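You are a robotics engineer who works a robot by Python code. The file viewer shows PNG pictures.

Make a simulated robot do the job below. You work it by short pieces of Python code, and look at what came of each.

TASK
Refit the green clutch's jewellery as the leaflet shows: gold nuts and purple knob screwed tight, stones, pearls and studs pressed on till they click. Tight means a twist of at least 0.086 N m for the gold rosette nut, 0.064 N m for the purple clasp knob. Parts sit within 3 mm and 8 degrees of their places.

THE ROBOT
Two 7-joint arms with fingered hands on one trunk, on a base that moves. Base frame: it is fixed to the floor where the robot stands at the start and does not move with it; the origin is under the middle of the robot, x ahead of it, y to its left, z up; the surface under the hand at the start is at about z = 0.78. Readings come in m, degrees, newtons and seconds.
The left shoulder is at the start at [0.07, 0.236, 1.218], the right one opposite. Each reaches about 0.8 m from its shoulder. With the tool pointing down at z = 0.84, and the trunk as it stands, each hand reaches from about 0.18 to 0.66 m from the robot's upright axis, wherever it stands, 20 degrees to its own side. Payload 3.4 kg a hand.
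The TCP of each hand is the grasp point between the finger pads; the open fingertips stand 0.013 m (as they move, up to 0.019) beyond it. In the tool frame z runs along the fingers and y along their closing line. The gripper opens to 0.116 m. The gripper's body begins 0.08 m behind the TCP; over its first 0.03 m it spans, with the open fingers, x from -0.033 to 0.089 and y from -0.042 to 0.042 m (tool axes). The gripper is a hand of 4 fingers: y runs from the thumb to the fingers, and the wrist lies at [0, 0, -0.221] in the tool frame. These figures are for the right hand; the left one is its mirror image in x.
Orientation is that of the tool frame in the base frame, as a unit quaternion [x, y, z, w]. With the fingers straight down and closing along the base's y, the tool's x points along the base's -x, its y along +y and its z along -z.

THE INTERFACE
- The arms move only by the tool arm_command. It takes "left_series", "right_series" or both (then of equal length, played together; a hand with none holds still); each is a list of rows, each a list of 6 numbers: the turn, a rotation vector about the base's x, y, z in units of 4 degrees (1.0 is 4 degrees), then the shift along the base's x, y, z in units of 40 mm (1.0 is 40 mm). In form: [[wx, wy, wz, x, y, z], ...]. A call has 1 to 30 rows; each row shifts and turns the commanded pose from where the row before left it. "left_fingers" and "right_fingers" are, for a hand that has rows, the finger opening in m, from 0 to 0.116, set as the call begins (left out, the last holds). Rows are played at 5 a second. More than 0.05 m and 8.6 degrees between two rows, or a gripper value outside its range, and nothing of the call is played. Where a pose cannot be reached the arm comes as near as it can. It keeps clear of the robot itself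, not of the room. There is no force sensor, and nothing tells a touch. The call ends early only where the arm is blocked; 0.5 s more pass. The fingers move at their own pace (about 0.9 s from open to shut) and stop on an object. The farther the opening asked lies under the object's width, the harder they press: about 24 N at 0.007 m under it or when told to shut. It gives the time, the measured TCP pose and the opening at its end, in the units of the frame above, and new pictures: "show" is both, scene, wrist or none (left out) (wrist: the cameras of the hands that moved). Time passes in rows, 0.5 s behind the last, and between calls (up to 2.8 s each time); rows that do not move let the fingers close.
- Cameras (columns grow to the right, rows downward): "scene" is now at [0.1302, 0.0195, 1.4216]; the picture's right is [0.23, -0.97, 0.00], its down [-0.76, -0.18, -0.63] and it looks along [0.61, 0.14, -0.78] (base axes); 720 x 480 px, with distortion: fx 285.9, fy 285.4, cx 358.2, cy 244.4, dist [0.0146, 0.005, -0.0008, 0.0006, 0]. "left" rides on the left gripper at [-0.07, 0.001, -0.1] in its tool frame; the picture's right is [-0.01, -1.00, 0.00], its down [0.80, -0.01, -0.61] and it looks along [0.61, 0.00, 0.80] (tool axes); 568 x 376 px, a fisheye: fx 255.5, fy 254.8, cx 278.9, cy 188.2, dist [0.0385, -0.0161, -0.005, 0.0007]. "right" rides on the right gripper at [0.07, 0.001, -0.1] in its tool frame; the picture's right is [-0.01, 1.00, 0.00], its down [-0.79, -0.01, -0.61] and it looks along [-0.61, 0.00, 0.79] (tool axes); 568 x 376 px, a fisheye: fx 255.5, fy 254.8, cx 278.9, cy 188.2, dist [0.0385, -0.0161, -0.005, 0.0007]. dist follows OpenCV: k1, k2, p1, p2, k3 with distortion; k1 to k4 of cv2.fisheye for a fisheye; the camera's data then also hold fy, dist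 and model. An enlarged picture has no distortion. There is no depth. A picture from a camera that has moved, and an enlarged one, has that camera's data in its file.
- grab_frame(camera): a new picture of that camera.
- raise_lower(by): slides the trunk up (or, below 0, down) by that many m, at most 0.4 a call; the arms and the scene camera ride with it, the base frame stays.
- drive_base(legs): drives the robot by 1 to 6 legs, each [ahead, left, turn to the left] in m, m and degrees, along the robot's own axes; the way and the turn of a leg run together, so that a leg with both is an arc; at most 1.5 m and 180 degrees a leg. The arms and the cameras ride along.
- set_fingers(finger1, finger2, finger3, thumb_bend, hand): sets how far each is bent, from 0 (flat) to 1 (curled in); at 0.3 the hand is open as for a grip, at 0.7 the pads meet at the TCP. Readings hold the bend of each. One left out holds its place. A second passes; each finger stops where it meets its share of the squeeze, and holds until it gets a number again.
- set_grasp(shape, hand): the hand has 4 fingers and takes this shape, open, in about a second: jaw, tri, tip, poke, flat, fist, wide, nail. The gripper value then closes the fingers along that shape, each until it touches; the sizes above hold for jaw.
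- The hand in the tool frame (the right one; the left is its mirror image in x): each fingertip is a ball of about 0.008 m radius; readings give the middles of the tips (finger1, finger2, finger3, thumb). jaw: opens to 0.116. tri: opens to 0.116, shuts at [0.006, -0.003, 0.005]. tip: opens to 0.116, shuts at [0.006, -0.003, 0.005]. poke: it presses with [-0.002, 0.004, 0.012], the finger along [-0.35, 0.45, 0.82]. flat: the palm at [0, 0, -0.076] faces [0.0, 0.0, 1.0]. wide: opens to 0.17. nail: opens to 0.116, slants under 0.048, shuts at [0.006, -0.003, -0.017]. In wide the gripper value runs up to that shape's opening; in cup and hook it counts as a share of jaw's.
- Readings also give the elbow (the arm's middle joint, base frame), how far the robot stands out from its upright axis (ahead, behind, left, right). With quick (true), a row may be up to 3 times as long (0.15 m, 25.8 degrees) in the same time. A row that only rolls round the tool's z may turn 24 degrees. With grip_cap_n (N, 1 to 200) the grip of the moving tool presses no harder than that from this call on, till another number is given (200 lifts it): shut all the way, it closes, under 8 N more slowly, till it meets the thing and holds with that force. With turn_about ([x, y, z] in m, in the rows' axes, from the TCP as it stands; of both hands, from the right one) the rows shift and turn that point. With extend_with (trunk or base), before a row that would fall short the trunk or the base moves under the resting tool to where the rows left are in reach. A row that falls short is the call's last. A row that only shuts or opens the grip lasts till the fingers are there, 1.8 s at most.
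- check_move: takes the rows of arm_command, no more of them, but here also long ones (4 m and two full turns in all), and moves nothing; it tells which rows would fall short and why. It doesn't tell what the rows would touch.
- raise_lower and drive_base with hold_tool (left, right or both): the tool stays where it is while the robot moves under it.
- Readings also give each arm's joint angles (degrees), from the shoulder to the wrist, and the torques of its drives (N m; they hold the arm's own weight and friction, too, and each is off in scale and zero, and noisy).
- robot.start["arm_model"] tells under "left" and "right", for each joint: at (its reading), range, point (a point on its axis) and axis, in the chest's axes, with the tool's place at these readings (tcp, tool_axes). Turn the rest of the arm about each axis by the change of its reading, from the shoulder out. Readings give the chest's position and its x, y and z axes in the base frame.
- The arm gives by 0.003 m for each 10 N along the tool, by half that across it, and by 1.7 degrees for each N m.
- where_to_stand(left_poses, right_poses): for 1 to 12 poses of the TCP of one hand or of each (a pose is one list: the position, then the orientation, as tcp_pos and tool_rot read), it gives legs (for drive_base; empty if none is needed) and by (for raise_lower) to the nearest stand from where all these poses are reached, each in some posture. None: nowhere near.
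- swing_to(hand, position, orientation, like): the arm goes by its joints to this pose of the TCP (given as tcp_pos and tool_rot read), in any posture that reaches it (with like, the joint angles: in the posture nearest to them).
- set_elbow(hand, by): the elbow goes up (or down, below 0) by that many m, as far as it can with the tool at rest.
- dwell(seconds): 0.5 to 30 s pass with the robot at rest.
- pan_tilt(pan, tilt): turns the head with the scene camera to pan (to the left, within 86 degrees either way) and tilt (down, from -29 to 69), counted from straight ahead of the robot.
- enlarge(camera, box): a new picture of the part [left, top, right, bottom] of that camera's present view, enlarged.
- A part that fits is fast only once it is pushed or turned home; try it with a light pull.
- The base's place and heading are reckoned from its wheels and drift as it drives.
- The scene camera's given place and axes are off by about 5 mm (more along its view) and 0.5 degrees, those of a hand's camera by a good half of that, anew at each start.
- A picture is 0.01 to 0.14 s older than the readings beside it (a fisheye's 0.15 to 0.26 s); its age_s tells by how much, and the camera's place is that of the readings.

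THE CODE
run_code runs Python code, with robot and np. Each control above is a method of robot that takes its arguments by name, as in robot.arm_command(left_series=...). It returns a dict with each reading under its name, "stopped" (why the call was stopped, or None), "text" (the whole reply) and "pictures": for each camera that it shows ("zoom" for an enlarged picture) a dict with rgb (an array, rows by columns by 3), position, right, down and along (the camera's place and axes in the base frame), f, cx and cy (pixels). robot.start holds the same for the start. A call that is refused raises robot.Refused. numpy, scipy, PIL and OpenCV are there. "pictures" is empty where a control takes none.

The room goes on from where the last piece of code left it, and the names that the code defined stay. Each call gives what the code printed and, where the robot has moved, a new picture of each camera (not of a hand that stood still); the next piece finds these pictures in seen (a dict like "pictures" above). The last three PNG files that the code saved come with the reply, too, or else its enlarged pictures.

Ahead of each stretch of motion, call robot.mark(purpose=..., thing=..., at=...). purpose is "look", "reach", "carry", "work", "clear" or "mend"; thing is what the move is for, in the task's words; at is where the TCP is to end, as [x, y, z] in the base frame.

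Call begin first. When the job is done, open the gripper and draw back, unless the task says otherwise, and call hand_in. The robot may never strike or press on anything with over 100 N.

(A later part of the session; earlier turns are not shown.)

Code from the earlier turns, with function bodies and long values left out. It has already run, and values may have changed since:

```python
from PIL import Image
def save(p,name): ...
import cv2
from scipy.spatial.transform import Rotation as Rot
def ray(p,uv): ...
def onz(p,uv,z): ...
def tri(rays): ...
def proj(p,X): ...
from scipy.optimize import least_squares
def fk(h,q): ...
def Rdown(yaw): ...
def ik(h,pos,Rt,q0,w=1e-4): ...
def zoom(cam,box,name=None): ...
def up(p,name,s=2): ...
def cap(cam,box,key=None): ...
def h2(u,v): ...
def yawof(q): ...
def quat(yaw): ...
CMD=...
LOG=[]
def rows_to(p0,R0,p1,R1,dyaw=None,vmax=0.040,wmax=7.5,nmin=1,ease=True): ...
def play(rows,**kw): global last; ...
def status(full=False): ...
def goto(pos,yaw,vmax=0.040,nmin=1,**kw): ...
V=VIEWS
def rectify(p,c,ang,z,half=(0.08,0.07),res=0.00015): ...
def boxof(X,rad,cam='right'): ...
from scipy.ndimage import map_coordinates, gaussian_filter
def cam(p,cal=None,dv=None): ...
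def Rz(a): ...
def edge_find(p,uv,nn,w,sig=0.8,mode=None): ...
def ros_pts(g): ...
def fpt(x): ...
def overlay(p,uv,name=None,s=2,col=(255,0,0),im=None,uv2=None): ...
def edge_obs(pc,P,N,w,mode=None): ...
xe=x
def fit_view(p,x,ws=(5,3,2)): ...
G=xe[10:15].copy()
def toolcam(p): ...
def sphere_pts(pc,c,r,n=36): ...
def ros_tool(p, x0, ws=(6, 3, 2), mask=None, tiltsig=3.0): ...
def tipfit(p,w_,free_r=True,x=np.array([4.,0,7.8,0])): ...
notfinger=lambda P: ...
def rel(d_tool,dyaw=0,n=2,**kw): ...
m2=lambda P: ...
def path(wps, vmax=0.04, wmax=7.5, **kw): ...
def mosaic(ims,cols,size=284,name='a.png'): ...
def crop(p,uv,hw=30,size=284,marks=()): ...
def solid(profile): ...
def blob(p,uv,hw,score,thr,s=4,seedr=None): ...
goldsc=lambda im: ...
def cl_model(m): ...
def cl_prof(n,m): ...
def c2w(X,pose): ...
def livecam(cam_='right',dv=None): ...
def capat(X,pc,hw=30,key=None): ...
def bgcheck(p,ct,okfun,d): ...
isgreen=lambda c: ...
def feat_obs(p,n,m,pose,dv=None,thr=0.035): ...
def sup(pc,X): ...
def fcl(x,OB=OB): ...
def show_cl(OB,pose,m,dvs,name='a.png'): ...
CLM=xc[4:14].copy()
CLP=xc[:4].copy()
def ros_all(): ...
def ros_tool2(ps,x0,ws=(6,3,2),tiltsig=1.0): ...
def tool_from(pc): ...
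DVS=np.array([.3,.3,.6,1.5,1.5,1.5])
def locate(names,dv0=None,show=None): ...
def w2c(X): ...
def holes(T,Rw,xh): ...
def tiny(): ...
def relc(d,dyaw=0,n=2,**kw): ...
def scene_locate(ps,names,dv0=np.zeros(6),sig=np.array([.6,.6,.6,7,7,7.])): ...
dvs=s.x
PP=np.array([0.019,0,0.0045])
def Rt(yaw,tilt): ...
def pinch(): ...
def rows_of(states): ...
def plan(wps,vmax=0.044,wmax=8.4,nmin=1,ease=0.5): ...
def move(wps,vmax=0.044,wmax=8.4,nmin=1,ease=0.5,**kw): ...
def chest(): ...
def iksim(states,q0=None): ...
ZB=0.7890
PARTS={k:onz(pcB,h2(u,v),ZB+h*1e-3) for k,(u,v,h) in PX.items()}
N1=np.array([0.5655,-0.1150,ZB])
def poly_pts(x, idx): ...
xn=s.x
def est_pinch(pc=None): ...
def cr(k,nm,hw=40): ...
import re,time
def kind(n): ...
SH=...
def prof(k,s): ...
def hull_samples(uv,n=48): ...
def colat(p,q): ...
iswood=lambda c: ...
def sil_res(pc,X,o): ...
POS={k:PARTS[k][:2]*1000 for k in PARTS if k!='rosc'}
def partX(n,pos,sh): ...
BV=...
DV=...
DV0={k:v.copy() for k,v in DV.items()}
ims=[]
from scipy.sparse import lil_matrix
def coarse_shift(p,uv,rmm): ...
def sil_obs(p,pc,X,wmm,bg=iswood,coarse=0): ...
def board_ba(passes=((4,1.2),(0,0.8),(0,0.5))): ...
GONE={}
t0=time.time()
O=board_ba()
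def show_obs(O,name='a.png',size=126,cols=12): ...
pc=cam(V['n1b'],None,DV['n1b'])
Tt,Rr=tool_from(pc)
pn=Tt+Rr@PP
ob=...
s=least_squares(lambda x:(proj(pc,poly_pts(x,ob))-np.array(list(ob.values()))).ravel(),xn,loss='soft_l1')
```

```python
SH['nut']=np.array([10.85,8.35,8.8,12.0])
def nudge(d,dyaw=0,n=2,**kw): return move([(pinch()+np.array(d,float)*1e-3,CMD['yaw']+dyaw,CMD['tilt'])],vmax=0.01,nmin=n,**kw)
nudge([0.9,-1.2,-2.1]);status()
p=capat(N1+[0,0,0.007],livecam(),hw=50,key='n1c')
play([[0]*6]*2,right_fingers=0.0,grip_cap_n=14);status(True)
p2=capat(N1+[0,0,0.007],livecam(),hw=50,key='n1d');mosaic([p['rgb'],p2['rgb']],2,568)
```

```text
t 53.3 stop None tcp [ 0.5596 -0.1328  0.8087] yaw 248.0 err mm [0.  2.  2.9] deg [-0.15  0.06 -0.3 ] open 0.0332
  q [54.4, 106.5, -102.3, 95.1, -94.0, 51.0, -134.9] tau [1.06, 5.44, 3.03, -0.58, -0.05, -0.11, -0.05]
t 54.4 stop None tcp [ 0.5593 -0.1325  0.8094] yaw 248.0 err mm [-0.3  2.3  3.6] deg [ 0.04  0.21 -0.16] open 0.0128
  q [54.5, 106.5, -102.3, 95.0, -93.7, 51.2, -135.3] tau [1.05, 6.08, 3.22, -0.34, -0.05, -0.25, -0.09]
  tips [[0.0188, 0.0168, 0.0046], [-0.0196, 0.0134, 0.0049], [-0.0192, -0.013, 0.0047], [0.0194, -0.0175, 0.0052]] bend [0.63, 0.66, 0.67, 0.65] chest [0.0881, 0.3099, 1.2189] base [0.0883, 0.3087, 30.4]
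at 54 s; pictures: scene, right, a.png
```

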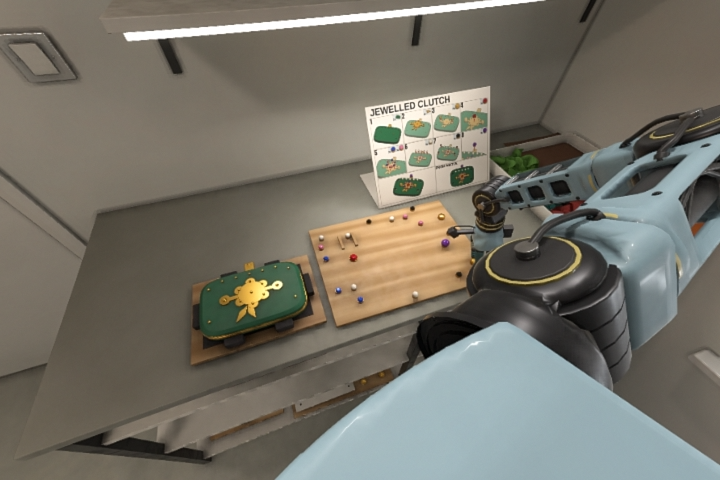

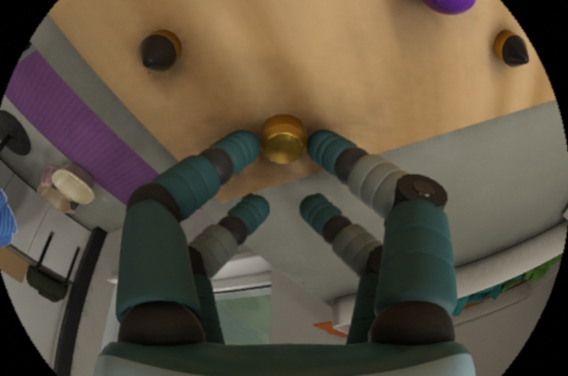

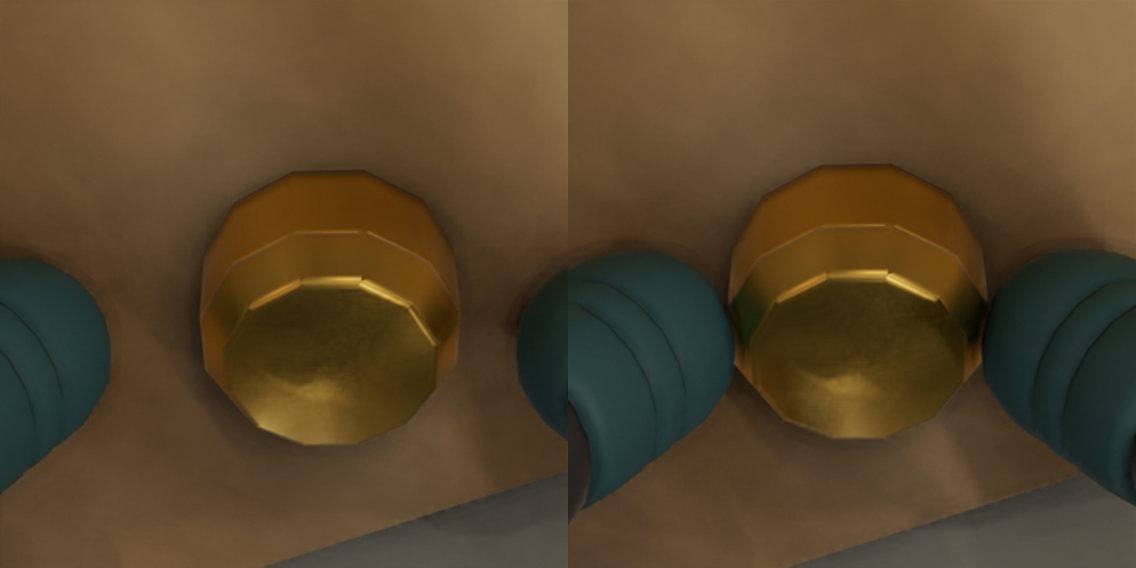

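```python
def board_locate(names,dv0=None,show=None,key=None):
    dv=np.zeros(6) if dv0 is None else np.array(dv0);pc=livecam(dv=dv);ps=[]
    for n in names:
        X=np.r_[POS[n]*1e-3,ZB+0.007];c=X-pc['position']
        if c@pc['along']<0.45*np.linalg.norm(c):continue
        u=proj(pc,X)[0]
        if u[0]<15 or u[0]>553 or u[1]<-12 or u[1]>330:continue
        ps.append((n,capat(X,pc,hw=int(np.clip(0.02/np.linalg.norm(c)*255,22,45)))))
    for co,wmm in ((3,1.0),(0,0.6),(0,0.4)):
        O=[]
        for n,p in ps:
            X=partX(n,POS[n],SH[kind(n)]);o=sil_obs(p,cam(p,None,dv),X,wmm,coarse=co)
            if o['w'].sum()>22:o.update(p=p,n=n,X=X);O.append(o)
        def f(x):
            r=np.concatenate([sil_res(cam(o['p'],None,x[:6]),o['X']+np.r_[x[6+2*i:8+2*i],0]*1e-3,o) for i,o in enumerate(O)])
            return np.r_[0.5*np.sign(r)*np.sqrt(np.log1p(r*r)),x[:6]/np.array([.2,.2,.5,1.5,1.5,1.2]),x[6:]/0.2]
        s=least_squares(f,np.r_[dv,np.zeros(2*len(O))]);dv=s.x[:6]
    sd=np.sqrt(np.diag(np.linalg.inv(s.jac.T@s.jac)))
    if show:
        ims=[]
        for i,o in enumerate(O):
            uv=proj(cam(o['p'],None,dv),o['X']+np.r_[s.x[6+2*i:8+2*i],0]*1e-3);ims.append(crop(o['p'],(uv.min(0)+uv.max(0))/2,(uv.max(0)-uv.min(0)).max()*.7,200,marks=hull_samples(uv,24)[0]))
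        mosaic(ims,min(6,len(ims)),200,show)
    T,Rw=tool_from(cam(O[0]['p'],None,dv));pn=T+Rw@PP
    print('board',[o['n'] for o in O],'dv',np.round(dv,2),'height %.1f +-%.1f'%((pn[2]-ZB)*1000,sd[5]),'pinch-cmd',np.round((pn-pinch())*1000,1))
    return T,Rw,dv,{o['n']:POS[o['n']]+s.x[6+2*i:8+2*i] for i,o in enumerate(O)}
T,Rw,dv,_=board_locate(['black3','black4','knob'],show='b.png')
def lev(): return Rot.from_euler('y',-CMD['tilt'],degrees=True).as_matrix()
def handcam(p):
    # camera in the level pinch frame (origin at the pinch, x to the camera side, z up)
    pt=toolcam(p);F=np.diag([1.,-1,-1])@lev();q=dict(pt);q['position']=F@(pt['position']-PP)
    for k in('right','down','along'):q[k]=F@pt[k]
    return q
def nut_fit(p,ob,z=None,x0=(0,0,-10.5,15,0,0),tiltsig=2):
    ph=handcam(p)
    def pts(x):
        P=np.array([[r*np.cos(np.radians(x[3]+30*k)),r*np.sin(np.radians(x[3]+30*k)),h] for (ring,k) in ob for r,h in [[(11.02,0),(11.02,8.35),(8.9,12.0)][ring]]])
        return (P@Rot.from_rotvec([x[4],x[5],0],degrees=True).as_matrix().T+x[:3])*1e-3
    s=least_squares(lambda x:np.r_[(proj(ph,pts(x))-np.array(list(ob.values()))).ravel()/1.5,x[4:]/tiltsig,0 if z is None else (x[2]-z)/0.2],np.array(x0,float),loss='soft_l1');return s.x,np.abs(s.fun).max()
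ob={(0,0):(323,163),(0,-1):(382,194),(0,1):(253,166),(0,2):(194,198),(1,0):(325,224),(1,-1):(386,254),(1,1):(254,226),(1,2):(193,258),(2,0):(319,270),(2,-1):(371,298),(2,1):(261,272),(2,2):(210,301),(2,5):(218,420),(2,6):(267,438),(2,7):(317,438),(2,8):(365,418)}
print(nut_fit(V['n1d'],ob,x0=(0,0,-10.5,-15,0,0)))
```

```text
board ['black3', 'black4'] dv [-0.1   0.11  0.27  0.47 -0.48 -2.42] height 9.5 +-0.3 pinch-cmd [0.4 2.8 1.1]
(array([ -1.6109,   0.0101, -10.1705, -14.6297,  -0.0214,   0.7389]), np.float64(2.6669756224007037))
at 54 s; pictures: b.png
```

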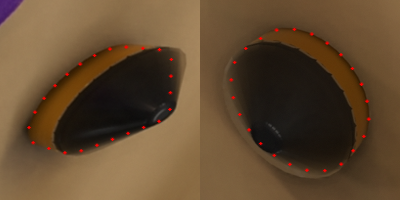

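```python
ZC=CLP[2]*1e-3
SR=c2w([G[0]*1e-3,0,0],CLP)[0];SL=c2w([-G[0]*1e-3,0,0],CLP)[0]
robot.mark(purpose='carry',thing='gold nut',at=list(SR+[0,0,0.022]))
p0=pinch()
move([(p0+[0,0.002,0.02],250,12),([0.58,0.05,0.875],275,12),([0.598,0.33,0.882],325,12),(SR+[0,-0.002,0.042],335,12)]);status(True)
pc=livecam();est_pinch(pc);p=cap('right',[215,50,355,190],'n1e');save(p,'a.png')
```

```text
t 58.9 stop None tcp [0.6196 0.3959 0.8827] yaw 335.0 err mm [0.5 1.  1.8] deg [-0.12 -0.2   0.25] open 0.0
  q [69.3, 40.4, -84.1, 96.4, -118.0, 88.7, -157.8] tau [12.6, 1.3, 5.93, 1.98, -0.08, -0.08, -0.1]
  tips [[0.0193, 0.0044, 0.0043], [-0.0191, 0.0044, 0.0048], [-0.0191, -0.0047, 0.0046], [0.0187, -0.0063, 0.0044]] bend [0.71, 0.71, 0.71, 0.71] chest [0.0891, 0.3103, 1.2156] base [0.0883, 0.3087, 30.4]
pinch cam-cmd [1.4 1.9 0.5] read-cmd [0.5 0.9 1.7]
at 59 s; pictures: scene, right, a.png
```

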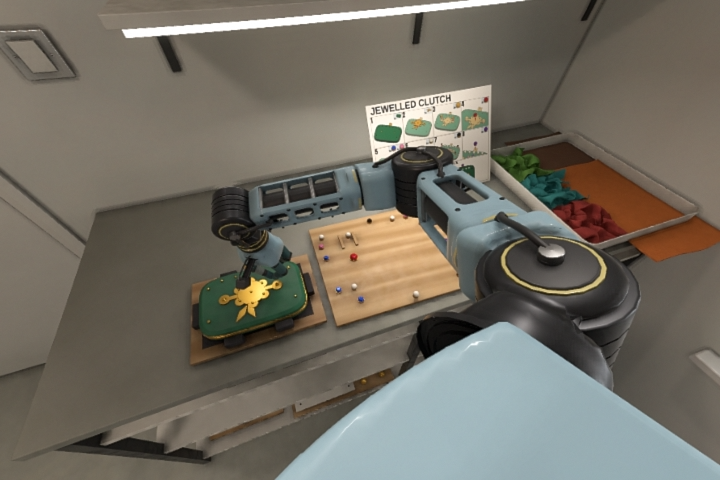

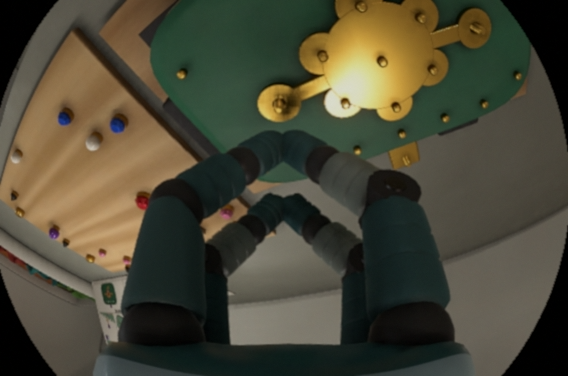

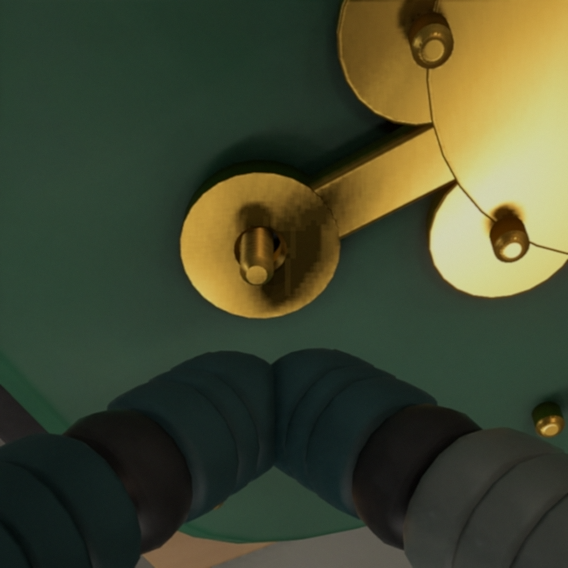

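```python
p=cap('right',[2,140,70,260]);save(p,'a.png')
c=cap('scene',[305,205,480,330]);save(c,'b.png')
pc=livecam();print({n:np.round(proj(pc,np.r_[POS[n]*1e-3,ZB+0.006])[0]) for n in('nut1','black4','knob','nut2','pearl5')})
for c_,r_ in LOG[-2:]:print(r_['time'],r_['right_opening'],r_['right_tcp_pos'])
```

```text
{'nut1': array([ 19., 214.]), 'black4': array([ 13., 197.]), 'knob': array([ 55., 231.]), 'nut2': array([ 90., 260.]), 'pearl5': array([ 16., 156.])}
54.4 0.0128 [0.5593, -0.1325, 0.8094]
58.9 0.0 [0.6196, 0.3959, 0.8827]
at 59 s; pictures: a.png, b.png
```

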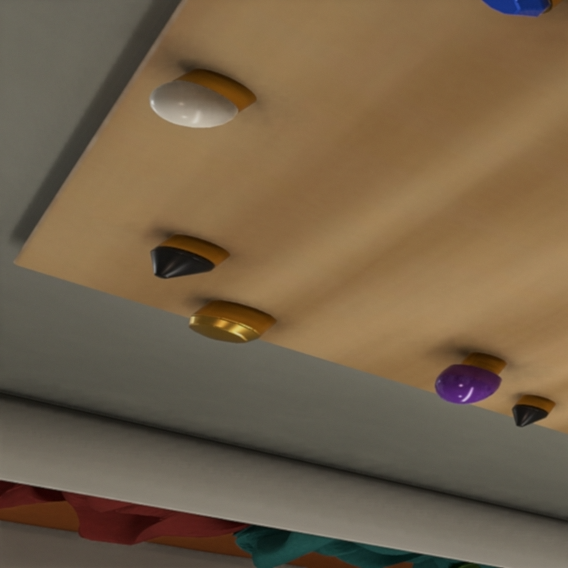

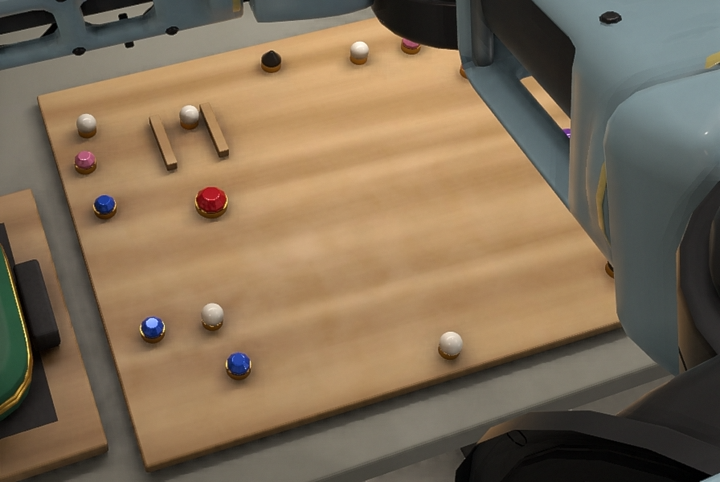

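```python
full=livecam();pt=toolcam(full)
def onx(p,uv,x):
    o,d=ray(p,uv);return np.round((o+d*(x-o[0])/d[0])*1000,1)
print('jaw shut: DIP',onx(pt,(243,162),0.019),'PIP',onx(pt,(172,197),0.019),'tip',onx(pt,(269,148),0.019))
print('nail: DIP',onx(pt,(197,192),0.019),'PIP',onx(pt,(108,213),0.019),'tip',onx(pt,(247,173),0.019))
p=cap('right',[235,170,335,250]);save(p,'a.png')
c=cap('scene',[250,250,300,290]);save(c,'b.png')
im=crop(V['r7'],(130,420),90,500);Image.fromarray(im).save('c.png')
```

```text
jaw shut: DIP [ 19.  -16.3 -10.1] PIP [ 19.  -38.8 -31.9] tip [19.  -6.3  1.2]
nail: DIP [ 19.  -30.2 -29.2] PIP [ 19.  -61.4 -40.7] tip [ 19.  -13.8 -18. ]
at 59 s; pictures: a.png, b.png, c.png
```

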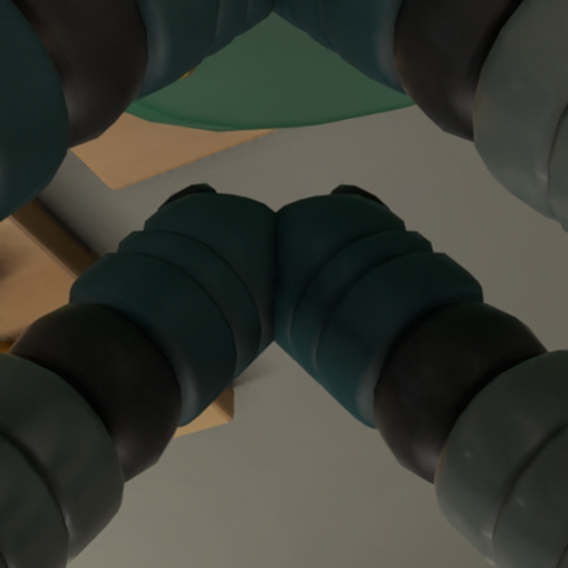

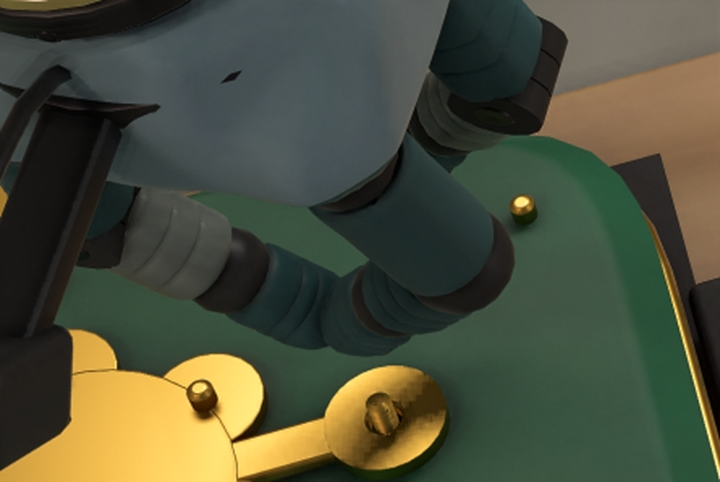

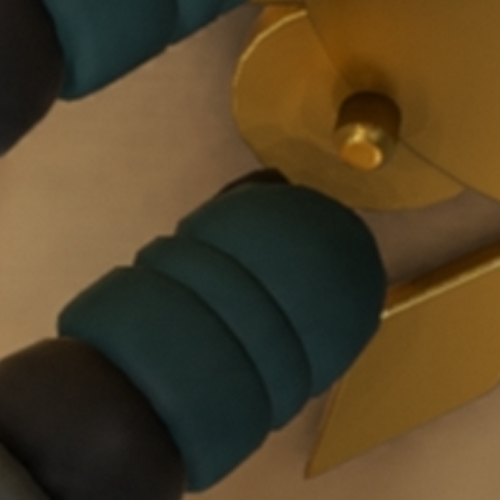

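```python
robot.mark(purpose='mend',thing='gold nut',at=[0.560,-0.134,0.785])
last=robot.set_grasp(shape='nail',hand='right')
PP=np.array([0.019,0,-0.017])
N1=np.r_[POS['nut1']*1e-3,ZB]
move([([0.595,0.30,0.905],315,9),([0.570,-0.07,0.87],255,3),(N1+[-0.001,-0.001,0.030],248,2)],right_fingers=0.032);status(True)
pc=livecam();est_pinch(pc);p=capat(N1+[0,0,0.007],pc,hw=55,key='n1f');save(p,'a.png')
```

```text
t 64.3 stop None tcp [ 0.5601 -0.1351  0.8032] yaw 248.0 err mm [0.8 1.  0.5] deg [-0.31  0.   -0.01] open 0.0319
  q [54.6, 109.5, -105.3, 92.3, -78.8, 42.4, -150.6] tau [0.19, 6.9, 4.62, -1.19, -0.01, 0.09, -0.06]
  tips [[0.0188, 0.0245, -0.0177], [-0.0184, 0.0238, -0.0174], [-0.0191, -0.0234, -0.018], [0.019, -0.0246, -0.0185]] bend [0.63, 0.62, 0.62, 0.48] chest [0.0888, 0.3083, 1.2184] base [0.0883, 0.3087, 30.4]
pinch cam-cmd [1.  1.5 1.3] read-cmd [0.8 1.  0.4]
at 64 s; pictures: scene, right, a.png
```

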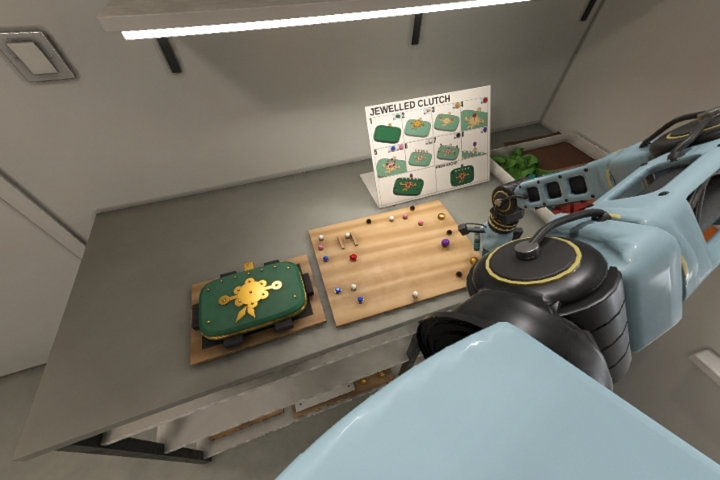

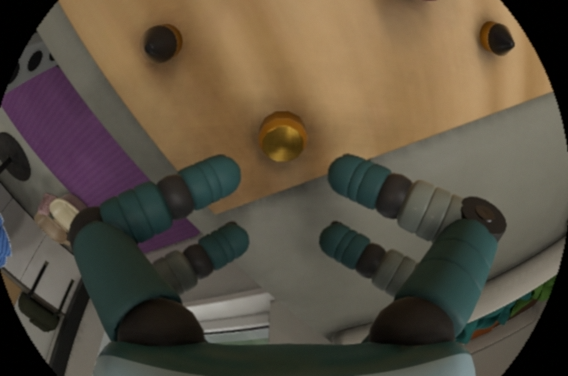

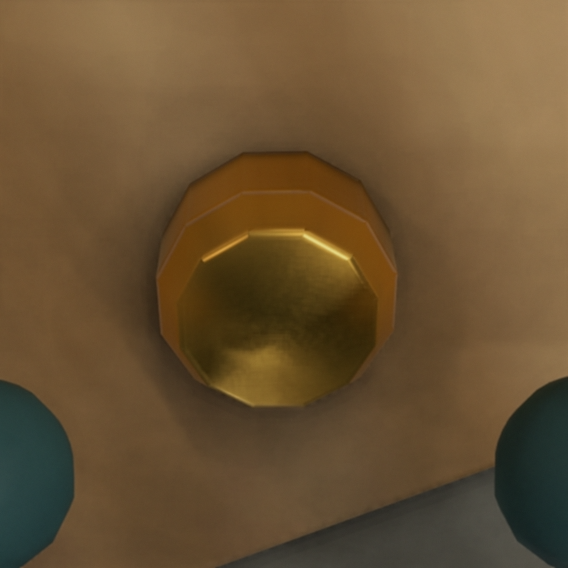

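```python
def nut_solid(ph): return np.array([[r*np.cos(np.radians(ph+30*k)),r*np.sin(np.radians(ph+30*k)),h] for r,h in [(11.02,0),(11.02,8.35),(8.9,12.0)] for k in range(12)])*1e-3
notteal=lambda c:~((c[:,2]>c[:,0]*1.15)&(c[:,2]>c[:,1]*0.88))
def part_fit(p,k,x0,zsig=5,tiltsig=0.3,bg=iswood,passes=((3,1.0),(0,0.5),(0,0.3)),name=None):
    # x=[x,y,z of the base centre (mm, level pinch frame), phase, tilt x, tilt y]
    ph=handcam(p);x=np.array(x0,float);z0=x[2];S_=None if k=='nut' else solid(prof(k,SH[k]))
    def X(x): return (nut_solid(x[3]) if k=='nut' else S_)@Rot.from_rotvec([x[4],x[5],0],degrees=True).as_matrix().T+x[:3]*1e-3
    for co,w in passes:
        o=sil_obs(p,ph,X(x),w,bg=bg,coarse=co)
        def f(y):
            r=sil_res(ph,X(y),o);return np.r_[np.sign(r)*np.sqrt(np.log1p(r*r)),(y[2]-z0)/zsig,y[4:]/tiltsig,(y[3]-x0[3])/30]
        s=least_squares(f,x);x=s.x
    uv=proj(ph,X(x));im=crop(p,(uv.min(0)+uv.max(0))/2,(uv.max(0)-uv.min(0)).max()*.85,380,marks=hull_samples(uv,36)[0])
    if name:Image.fromarray(im).save(name)
    print('fit',k,np.round(x,2),'n',int(o['w'].sum()),'cost %.1f'%s.cost);return x,im
x,_=part_fit(V['n1f'],'nut',[0,0,-31,-15,0,0],name='a.png')
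ob={(0,0):(306,151),(0,-1):(361,181),(0,1):(243,152),(0,2):(190,184),(1,0):(310,191),(1,-1):(368,221),(1,-2):(398,273),(1,1):(245,192),(1,2):(188,223),(1,3):(156,276),(2,0):(304,231),(2,-1):(351,258),(2,1):(248,232),(2,2):(202,259),(2,6):(252,407),(2,7):(301,406)}
print(nut_fit(V['n1f'],ob,x0=(0,0,-31,-15,0,0),tiltsig=0.3))
```

```text
fit nut [  1.02   0.27 -29.92 -14.73  -0.11  -0.03] n 46 cost 5.7
(array([  0.9818,   0.2458, -29.8434, -15.2051,  -0.027 ,  -0.0289]), np.float64(1.6826466655934762))
at 64 s; pictures: a.png
```

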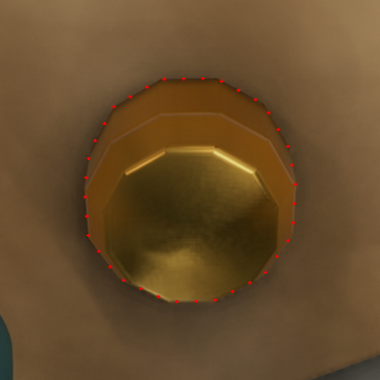

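```python
def nudgel(d,dyaw=0,n=2,**kw): return nudge(Rz(CMD['yaw']+180)@np.array(d,float),dyaw,n,**kw)
def capgrip(z=-10,hw=52,key=None):
    p=livecam();uv=proj(handcam(p),np.array([0,0,z+6])*1e-3)[0];return cap('right',[uv[0]-hw,uv[1]-hw,uv[0]+hw,uv[1]+hw],key)
nudgel([1.0,0.25,-17.5],n=4);status()
x1,i1=part_fit(capgrip(hw=60),'nut',[0,0,-12.4,-15,0,0])
nudgel([x1[0],x1[1],-4.5],n=2);status(True)
x2,i2=part_fit(capgrip(hw=60),'nut',[0,0,-9.5,-15,0,0]);mosaic([i1,i2],2,380)
```

```text
t 65.5 stop None tcp [ 0.5608 -0.1341  0.7873] yaw 248.0 err mm [1.4 0.9 2.1] deg [-0.31  0.   -0.01] open 0.0319
  q [54.0, 106.4, -107.4, 90.0, -77.9, 39.7, -150.5] tau [0.7, 6.71, 4.16, -1.28, -0.02, -0.08, -0.02]
fit nut [ -1.83  -0.13 -13.57 -14.78  -0.03  -0.08] n 48 cost 4.6
t 66.3 stop None tcp [ 0.5583 -0.1362  0.7832] yaw 248.0 err mm [-0.6  0.6  2.5] deg [-0.31  0.   -0.01] open 0.0319
  q [53.9, 105.8, -108.2, 89.3, -77.2, 38.8, -151.1] tau [0.43, 6.26, 3.56, -0.81, 0.12, -0.03, -0.06]
  tips [[0.0188, 0.0245, -0.0177], [-0.0184, 0.0238, -0.0174], [-0.0191, -0.0234, -0.018], [0.019, -0.0246, -0.0185]] bend [0.63, 0.62, 0.62, 0.48] chest [0.0888, 0.3084, 1.2184] base [0.0883, 0.3087, 30.4]
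fit nut [ -0.64  -0.63  -9.   -13.78  -0.04   0.  ] n 48 cost 7.2
at 66 s; pictures: scene, right, a.png
```

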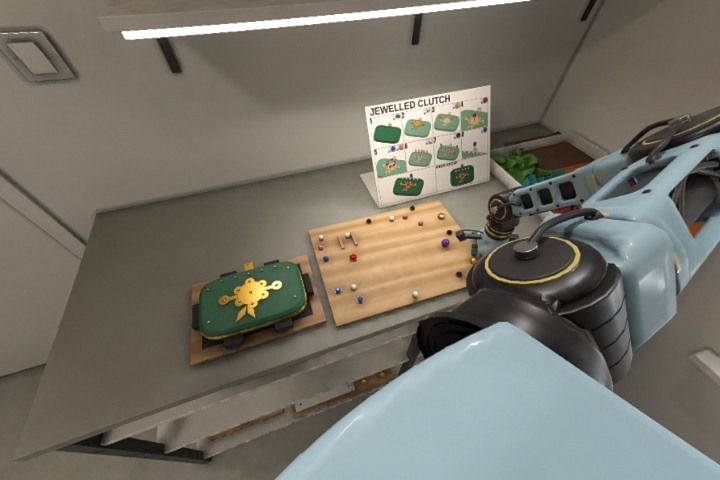

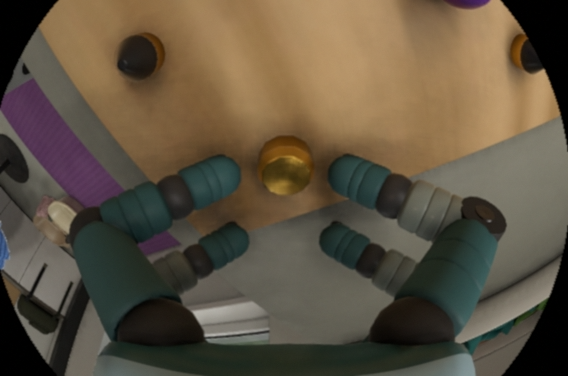

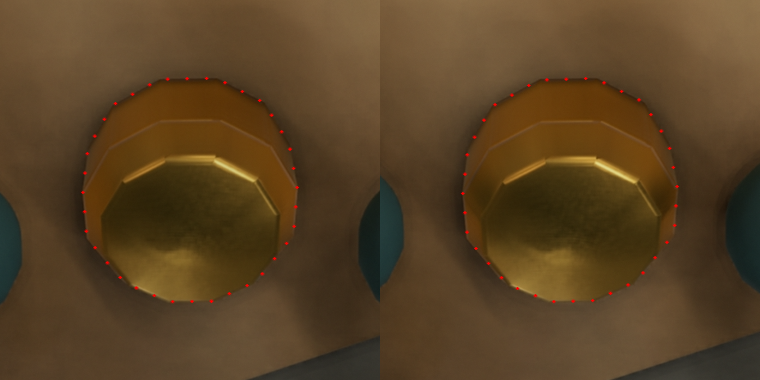

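```python
nudgel([-0.5,-0.5,-2.5],n=2);status(True)
p=capgrip(hw=70);x2,i2=part_fit(p,'nut',[0,0,-8,-15,0,0]);save(p,'a.png')
```

```text
t 66.9 stop None tcp [ 0.5582 -0.1361  0.7828] yaw 248.0 err mm [-0.9  1.3  4.6] deg [-0.25 -0.09 -0.11] open 0.0319
  q [53.9, 105.6, -108.4, 89.0, -76.7, 38.5, -151.6] tau [0.45, 5.73, 1.74, -0.84, 0.11, 0.12, -0.02]
  tips [[0.0188, 0.0245, -0.0177], [-0.0184, 0.0238, -0.0174], [-0.0191, -0.0234, -0.018], [0.019, -0.0246, -0.0185]] bend [0.63, 0.62, 0.62, 0.48] chest [0.0876, 0.3098, 1.2175] base [0.0883, 0.3087, 30.4]
fit nut [ -0.42  -1.14  -7.98 -13.32  -0.17  -0.03] n 48 cost 8.2
at 67 s; pictures: scene, a.png
```

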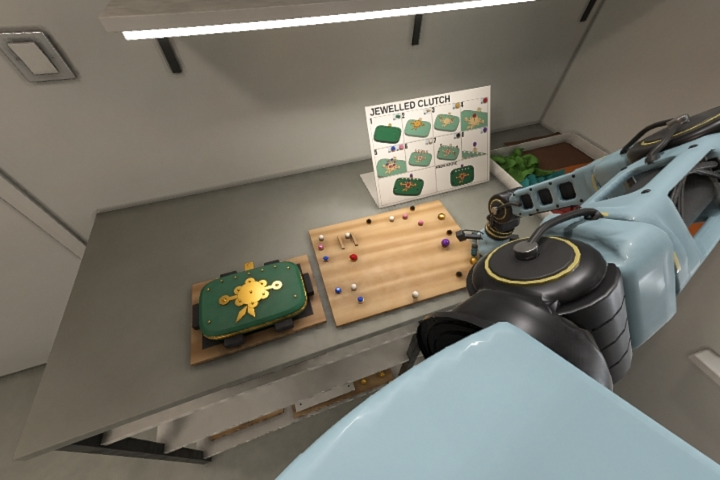

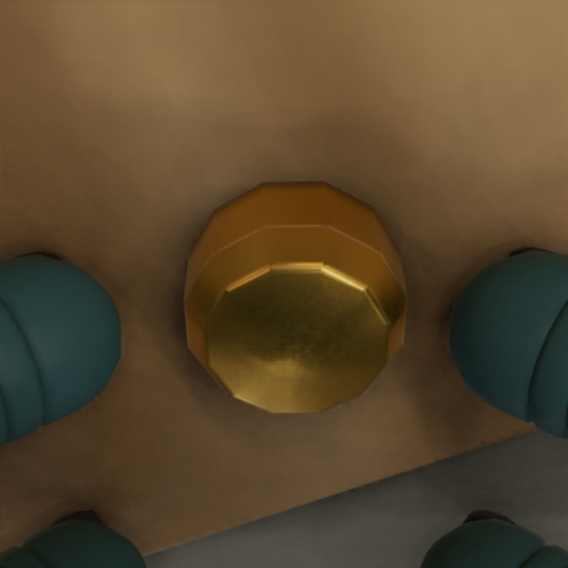

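```python
play([[0]*6],right_fingers=0.0,grip_cap_n=5);status(True)
p=capgrip(hw=70)
play([[0]*6]*2);status(True)
p2=capgrip(hw=70);x2,i2=part_fit(p2,'nut',[0,0,-8,-15,0,0],tiltsig=2);mosaic([p['rgb'],p2['rgb']],2,568)
```

```text
t 67.7 stop None tcp [ 0.5578 -0.1362  0.7829] yaw 248.0 err mm [-1.3  1.2  4.7] deg [-0.12 -0.28  0.24] open 0.0168
  q [53.9, 105.7, -108.5, 89.0, -76.6, 38.4, -151.7] tau [0.2, 5.72, 3.08, -1.13, 0.05, 0.06, -0.02]
  tips [[0.0191, 0.0174, -0.0181], [-0.0193, 0.0148, -0.0176], [-0.0195, -0.0145, -0.0178], [0.0187, -0.0166, -0.0183]] bend [0.69, 0.71, 0.71, 0.48] chest [0.0875, 0.3098, 1.2174] base [0.0883, 0.3087, 30.4]
t 68.8 stop None tcp [ 0.5592 -0.1353  0.7808] yaw 248.0 err mm [0.1 2.1 2.6] deg [-0.15 -0.03  0.14] open 0.0133
  q [53.9, 105.6, -108.5, 89.0, -76.7, 38.4, -151.5] tau [0.23, 6.18, 3.36, -0.74, -0.1, 0.01, -0.03]
  tips [[0.0191, 0.0167, -0.019], [-0.0192, 0.0072, -0.0188], [-0.0186, -0.0061, -0.0191], [0.0186, -0.0167, -0.0193]] bend [0.69, 0.76, 0.76, 0.48] chest [0.0879, 0.3095, 1.2174] base [0.0883, 0.3087, 30.4]
fit nut [ -0.54  -0.65  -7.75 -12.36   1.2    0.39] n 31 cost 8.6
at 69 s; pictures: scene, right, a.png
```

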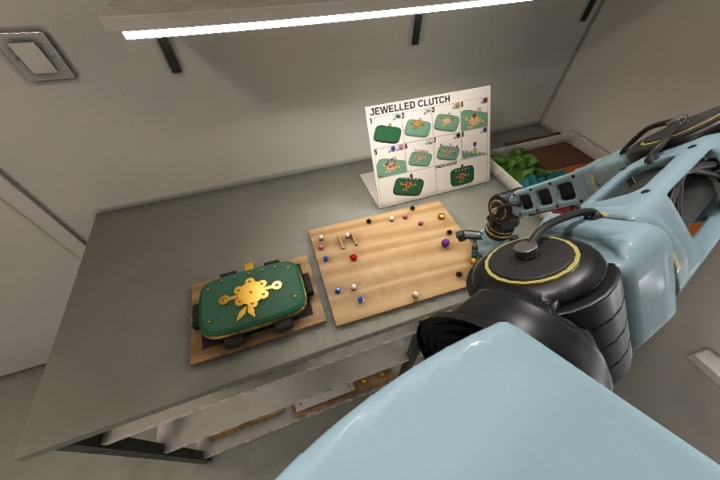

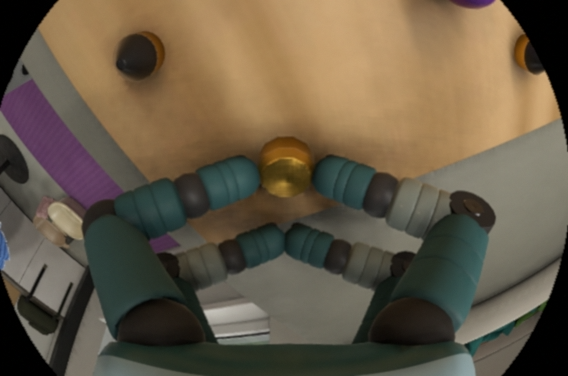

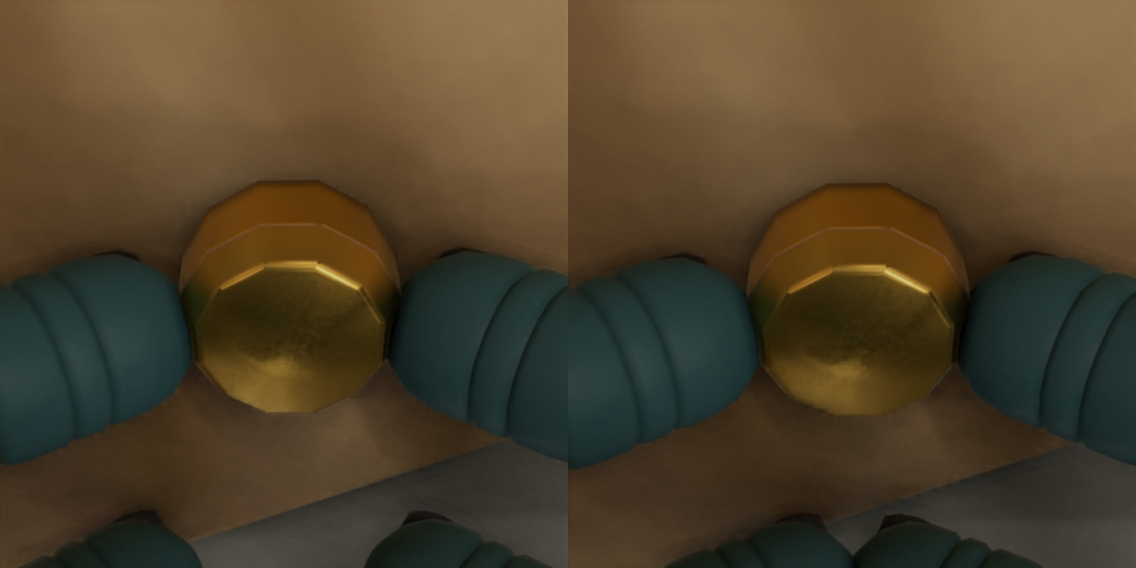

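```python
robot.mark(purpose='carry',thing='gold nut',at=list(SR+[0,0,0.0]))
nudge([0,0,16],n=3);status(True)
p2=capgrip(hw=70);x3,i2=part_fit(p2,'nut',x2,tiltsig=2);save(p2,'a.png')
```

```text
t 69.9 stop None tcp [ 0.5592 -0.1357  0.794 ] yaw 248.0 err mm [ 0.1  1.7 -0.2] deg [-0.31  0.   -0.01] open 0.0125
  q [53.6, 107.9, -106.1, 91.2, -78.1, 40.6, -150.7] tau [1.05, 8.1, 4.52, -1.35, 0.04, 0.17, -0.08]
  tips [[0.0188, 0.017, -0.0182], [-0.0192, 0.0072, -0.0188], [-0.0186, -0.0061, -0.0191], [0.0194, -0.0161, -0.0192]] bend [0.69, 0.76, 0.77, 0.48] chest [0.0887, 0.3079, 1.2179] base [0.0883, 0.3087, 30.4]
fit nut [ -0.56  -0.3   -8.59 -14.12   2.03  -2.22] n 36 cost 9.7
at 70 s; pictures: scene, right, a.png
```

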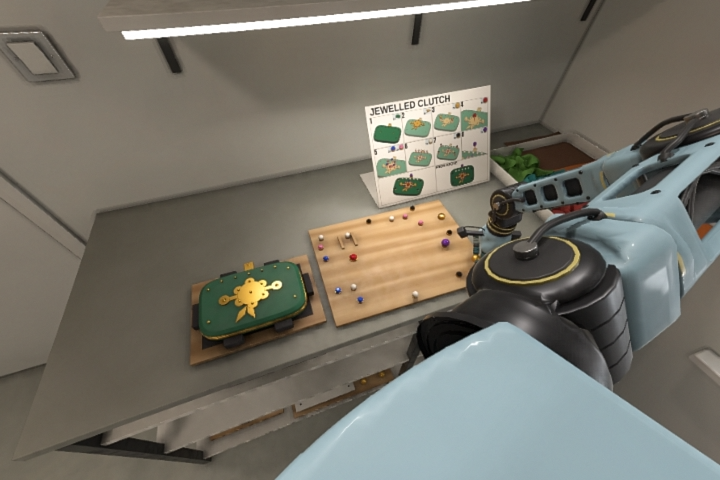

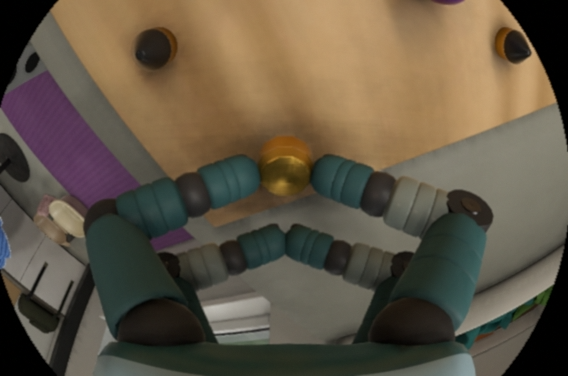

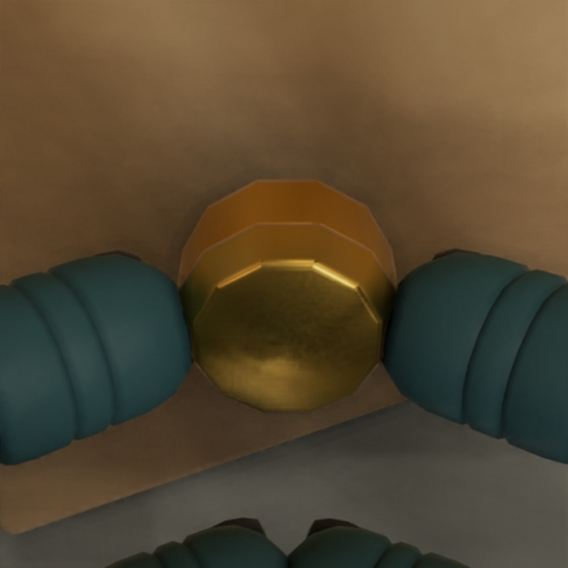

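```python
move([([0.572,-0.07,0.845],256,2),([0.59,0.12,0.868],290,2)]);status()
p2=capgrip(hw=70);x4,i2=part_fit(p2,'nut',x3,tiltsig=2)
if abs(x4[2]-x3[2])<1.2 and last['right_opening']>0.008:
    move([([0.598,0.33,0.875],326,2),(SR+[-0.0005,-0.002,0.042],333,2)]);status(True)
    pc=livecam();est_pinch(pc);p=cap('right',[205,70,365,220],'n1g');save(p,'a.png')
```

```text
t 71.8 stop None tcp [0.5944 0.1018 0.8531] yaw 290.0 err mm [-2.3  0.2  1.4] deg [-0.17  0.16 -0.05] open 0.0125
  q [55.1, 94.6, -84.0, 116.0, -102.9, 64.5, -144.4] tau [5.79, 4.8, 5.53, 0.71, 0.11, 0.05, 0.04]
fit nut [ -0.08  -0.45  -8.12 -15.03  -0.41   0.05] n 38 cost 2.0
t 74.9 stop None tcp [0.6208 0.3927 0.8595] yaw 333.0 err mm [ 0.8 -0.8  3.2] deg [ 0.02 -0.48 -0.29] open 0.0124
  q [69.0, 42.2, -85.3, 90.5, -108.2, 81.0, -162.9] tau [13.74, 1.19, 6.03, 1.98, 0.02, 0.08, -0.07]
  tips [[0.0188, 0.017, -0.0182], [-0.0192, 0.0072, -0.0188], [-0.0186, -0.0061, -0.0191], [0.0194, -0.0161, -0.0192]] bend [0.7, 0.76, 0.77, 0.48] chest [0.0888, 0.3105, 1.2148] base [0.0883, 0.3087, 30.4]
pinch cam-cmd [ 1.3 -0.5  2.1] read-cmd [ 0.7 -0.7  3.1]
at 75 s; pictures: scene, right, a.png
```

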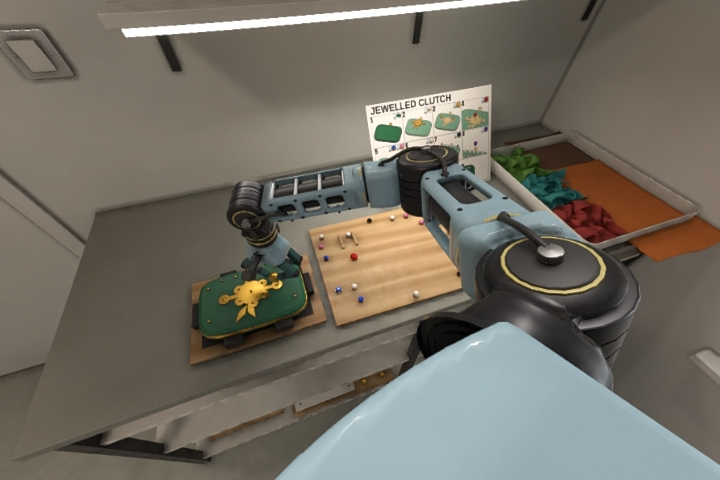

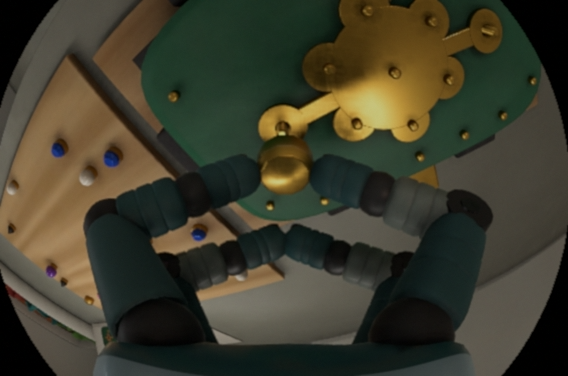

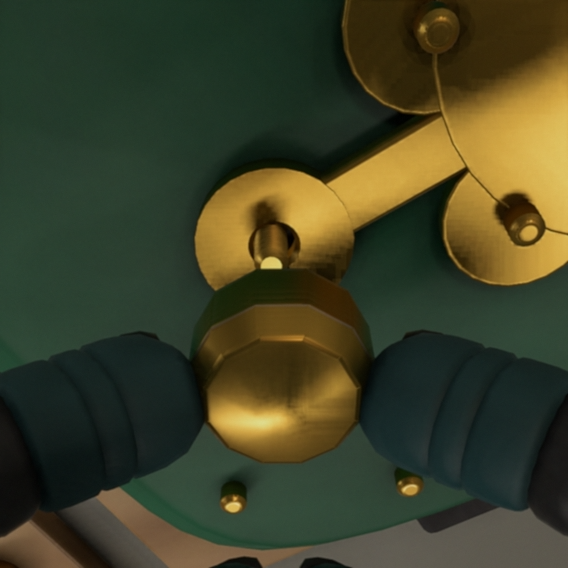

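```python
POSTS=['P0','P1','P2','P3','P4','FL','FR','NL','NR'];DONE=set()
DVL=np.array([0.2,0.2,0,0.5,1.0,-0.5])
def locate(names=None,dv0=None,show=None):
    dv=DVL.copy() if dv0 is None else np.array(dv0);pc=livecam(dv=dv);O=[]
    for n in (names or [n for n in POSTS if n not in DONE]):
        X=c2w(cl_model(CLM)[n]*1e-3+[0,0,0.004],CLP)[0];c=X-pc['position']
        if c@pc['along']<0.42*np.linalg.norm(c):continue
        u=proj(pc,X)[0]
        if u[0]<20 or u[0]>548 or u[1]<-10 or u[1]>330:continue
        p=capat(X,pc,hw=24);o=feat_obs(p,n,CLM,CLP,dv)
        if not o or o['w'].sum()<13:continue
        uv=proj(cam(p,None,dv),c2w(cl_model(CLM)[n]*1e-3+solid(cl_prof(n,CLM)),CLP));ra=np.ptp(o['ct'],axis=0)/np.ptp(uv,axis=0)
        if ra.max()<1.45 and ra.min()>0.7:o['v']=0;O.append(o)
    def f(dv):
        res=[]
        for o in O:
            pc=cam(o['p'],None,dv);X=c2w(cl_model(CLM)[o['n']]*1e-3+solid(cl_prof(o['n'],CLM)),CLP)
            res.append(0.5*(sup(pc,X)-o['h'])*np.linalg.norm(X[0]-pc['position'])/pc['f']*1000*o['w']/0.1)
        return np.r_[np.concatenate(res),dv/DVS]
    s=least_squares(f,dv,loss='soft_l1');dv=s.x;sd=np.sqrt(np.diag(np.linalg.inv(s.jac.T@s.jac)))
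    if show:show_cl(O,CLP,CLM,[dv],show)
    T,Rw=tool_from(cam(O[0]['p'],None,dv))
    print('locate',[o['n'] for o in O],'dv',np.round(dv,2),'sd',np.round(sd[3:],2),'cost %.1f'%s.cost,'pinch-cmd',np.round((T+Rw@PP-pinch())*1000,1),'rot',np.round(Rot.from_matrix(Rw@CMD['R'].T).as_rotvec(degrees=True),2))
    return T,Rw,dv
def l2c(T,Rw,x):
    F=np.diag([1.,-1,-1])@lev();return w2c(T+Rw@(F.T@(np.array(x[:3])*1e-3)+PP))[0]
T,Rw,dv=locate(show='b.png')
p2=capgrip(hw=70);x5,i2=part_fit(p2,'nut',x4,zsig=0.3,tiltsig=2,bg=notteal,passes=((0,0.6),(0,0.3)),name='a.png')
print(l2c(T,Rw,x5),l2c(T,Rw,x4))
```

```text
locate ['P0', 'P1', 'P2', 'P4', 'FL', 'FR', 'NR'] dv [-0.22  0.19  0.28 -0.71  3.25 -2.4 ] sd [0.05 0.04 0.07] cost 17.4 pinch-cmd [ 0.6  2.7 -0.3] rot [-0.34 -0.31  0.14]
fit nut [ -0.13  -0.46  -8.54 -15.03  -0.39  -0.05] n 36 cost 3.7
[59.2375  0.5792 33.1788] [59.224   0.5347 33.5964]
at 75 s; pictures: b.png, a.png
```

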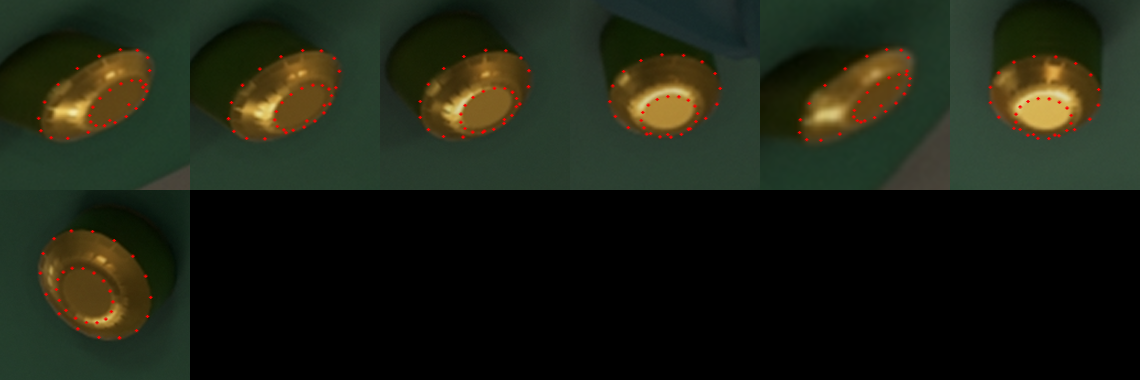

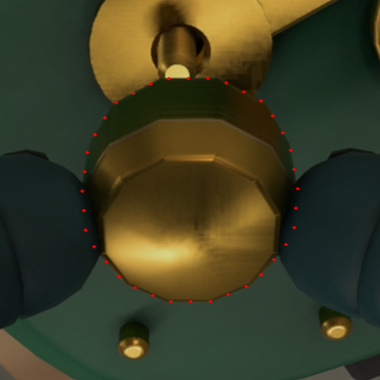

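```python
def nudgec(d,dyaw=0,n=2,**kw): return nudge(Rz(CLP[3])@np.array(d,float),dyaw,n,**kw)
def measure(k,x,zsig=0.3):
    global T,Rw,dv
    T,Rw,dv=locate(dv0=dv);x,im=part_fit(capgrip(hw=70),k,x,zsig=zsig,tiltsig=2,bg=notteal,passes=((0,0.6),(0,0.3)));c=l2c(T,Rw,x);print('base in clutch frame',np.round(c,2));return x,c,im
nudgec([1.0,-0.55,-18],n=4);status()
x5,c,im=measure('nut',x5);Image.fromarray(im).save('a.png')
```

```text
t 76.3 stop None tcp [0.6211 0.3916 0.8387] yaw 333.0 err mm [ 1.6 -0.9  0.4] deg [ 0.01 -0.48 -0.18] open 0.0124
  q [67.2, 41.4, -86.3, 88.8, -109.6, 78.7, -163.1] tau [12.46, 1.44, 6.07, 1.45, -0.07, -0.03, 0.03]
locate ['P0', 'P1', 'P2', 'P4', 'NR'] dv [-0.47  0.07  0.31 -0.89  2.74 -2.14] sd [0.04 0.05 0.07] cost 10.1 pinch-cmd [ 0.4  2.2 -2.2] rot [-0.39 -0.47  0.12]
fit nut [ -0.38  -0.46  -8.86 -15.11  -0.22  -0.24] n 36 cost 9.0
base in clutch frame [60.84  0.02 12.99]
at 76 s; pictures: scene, right, a.png
```

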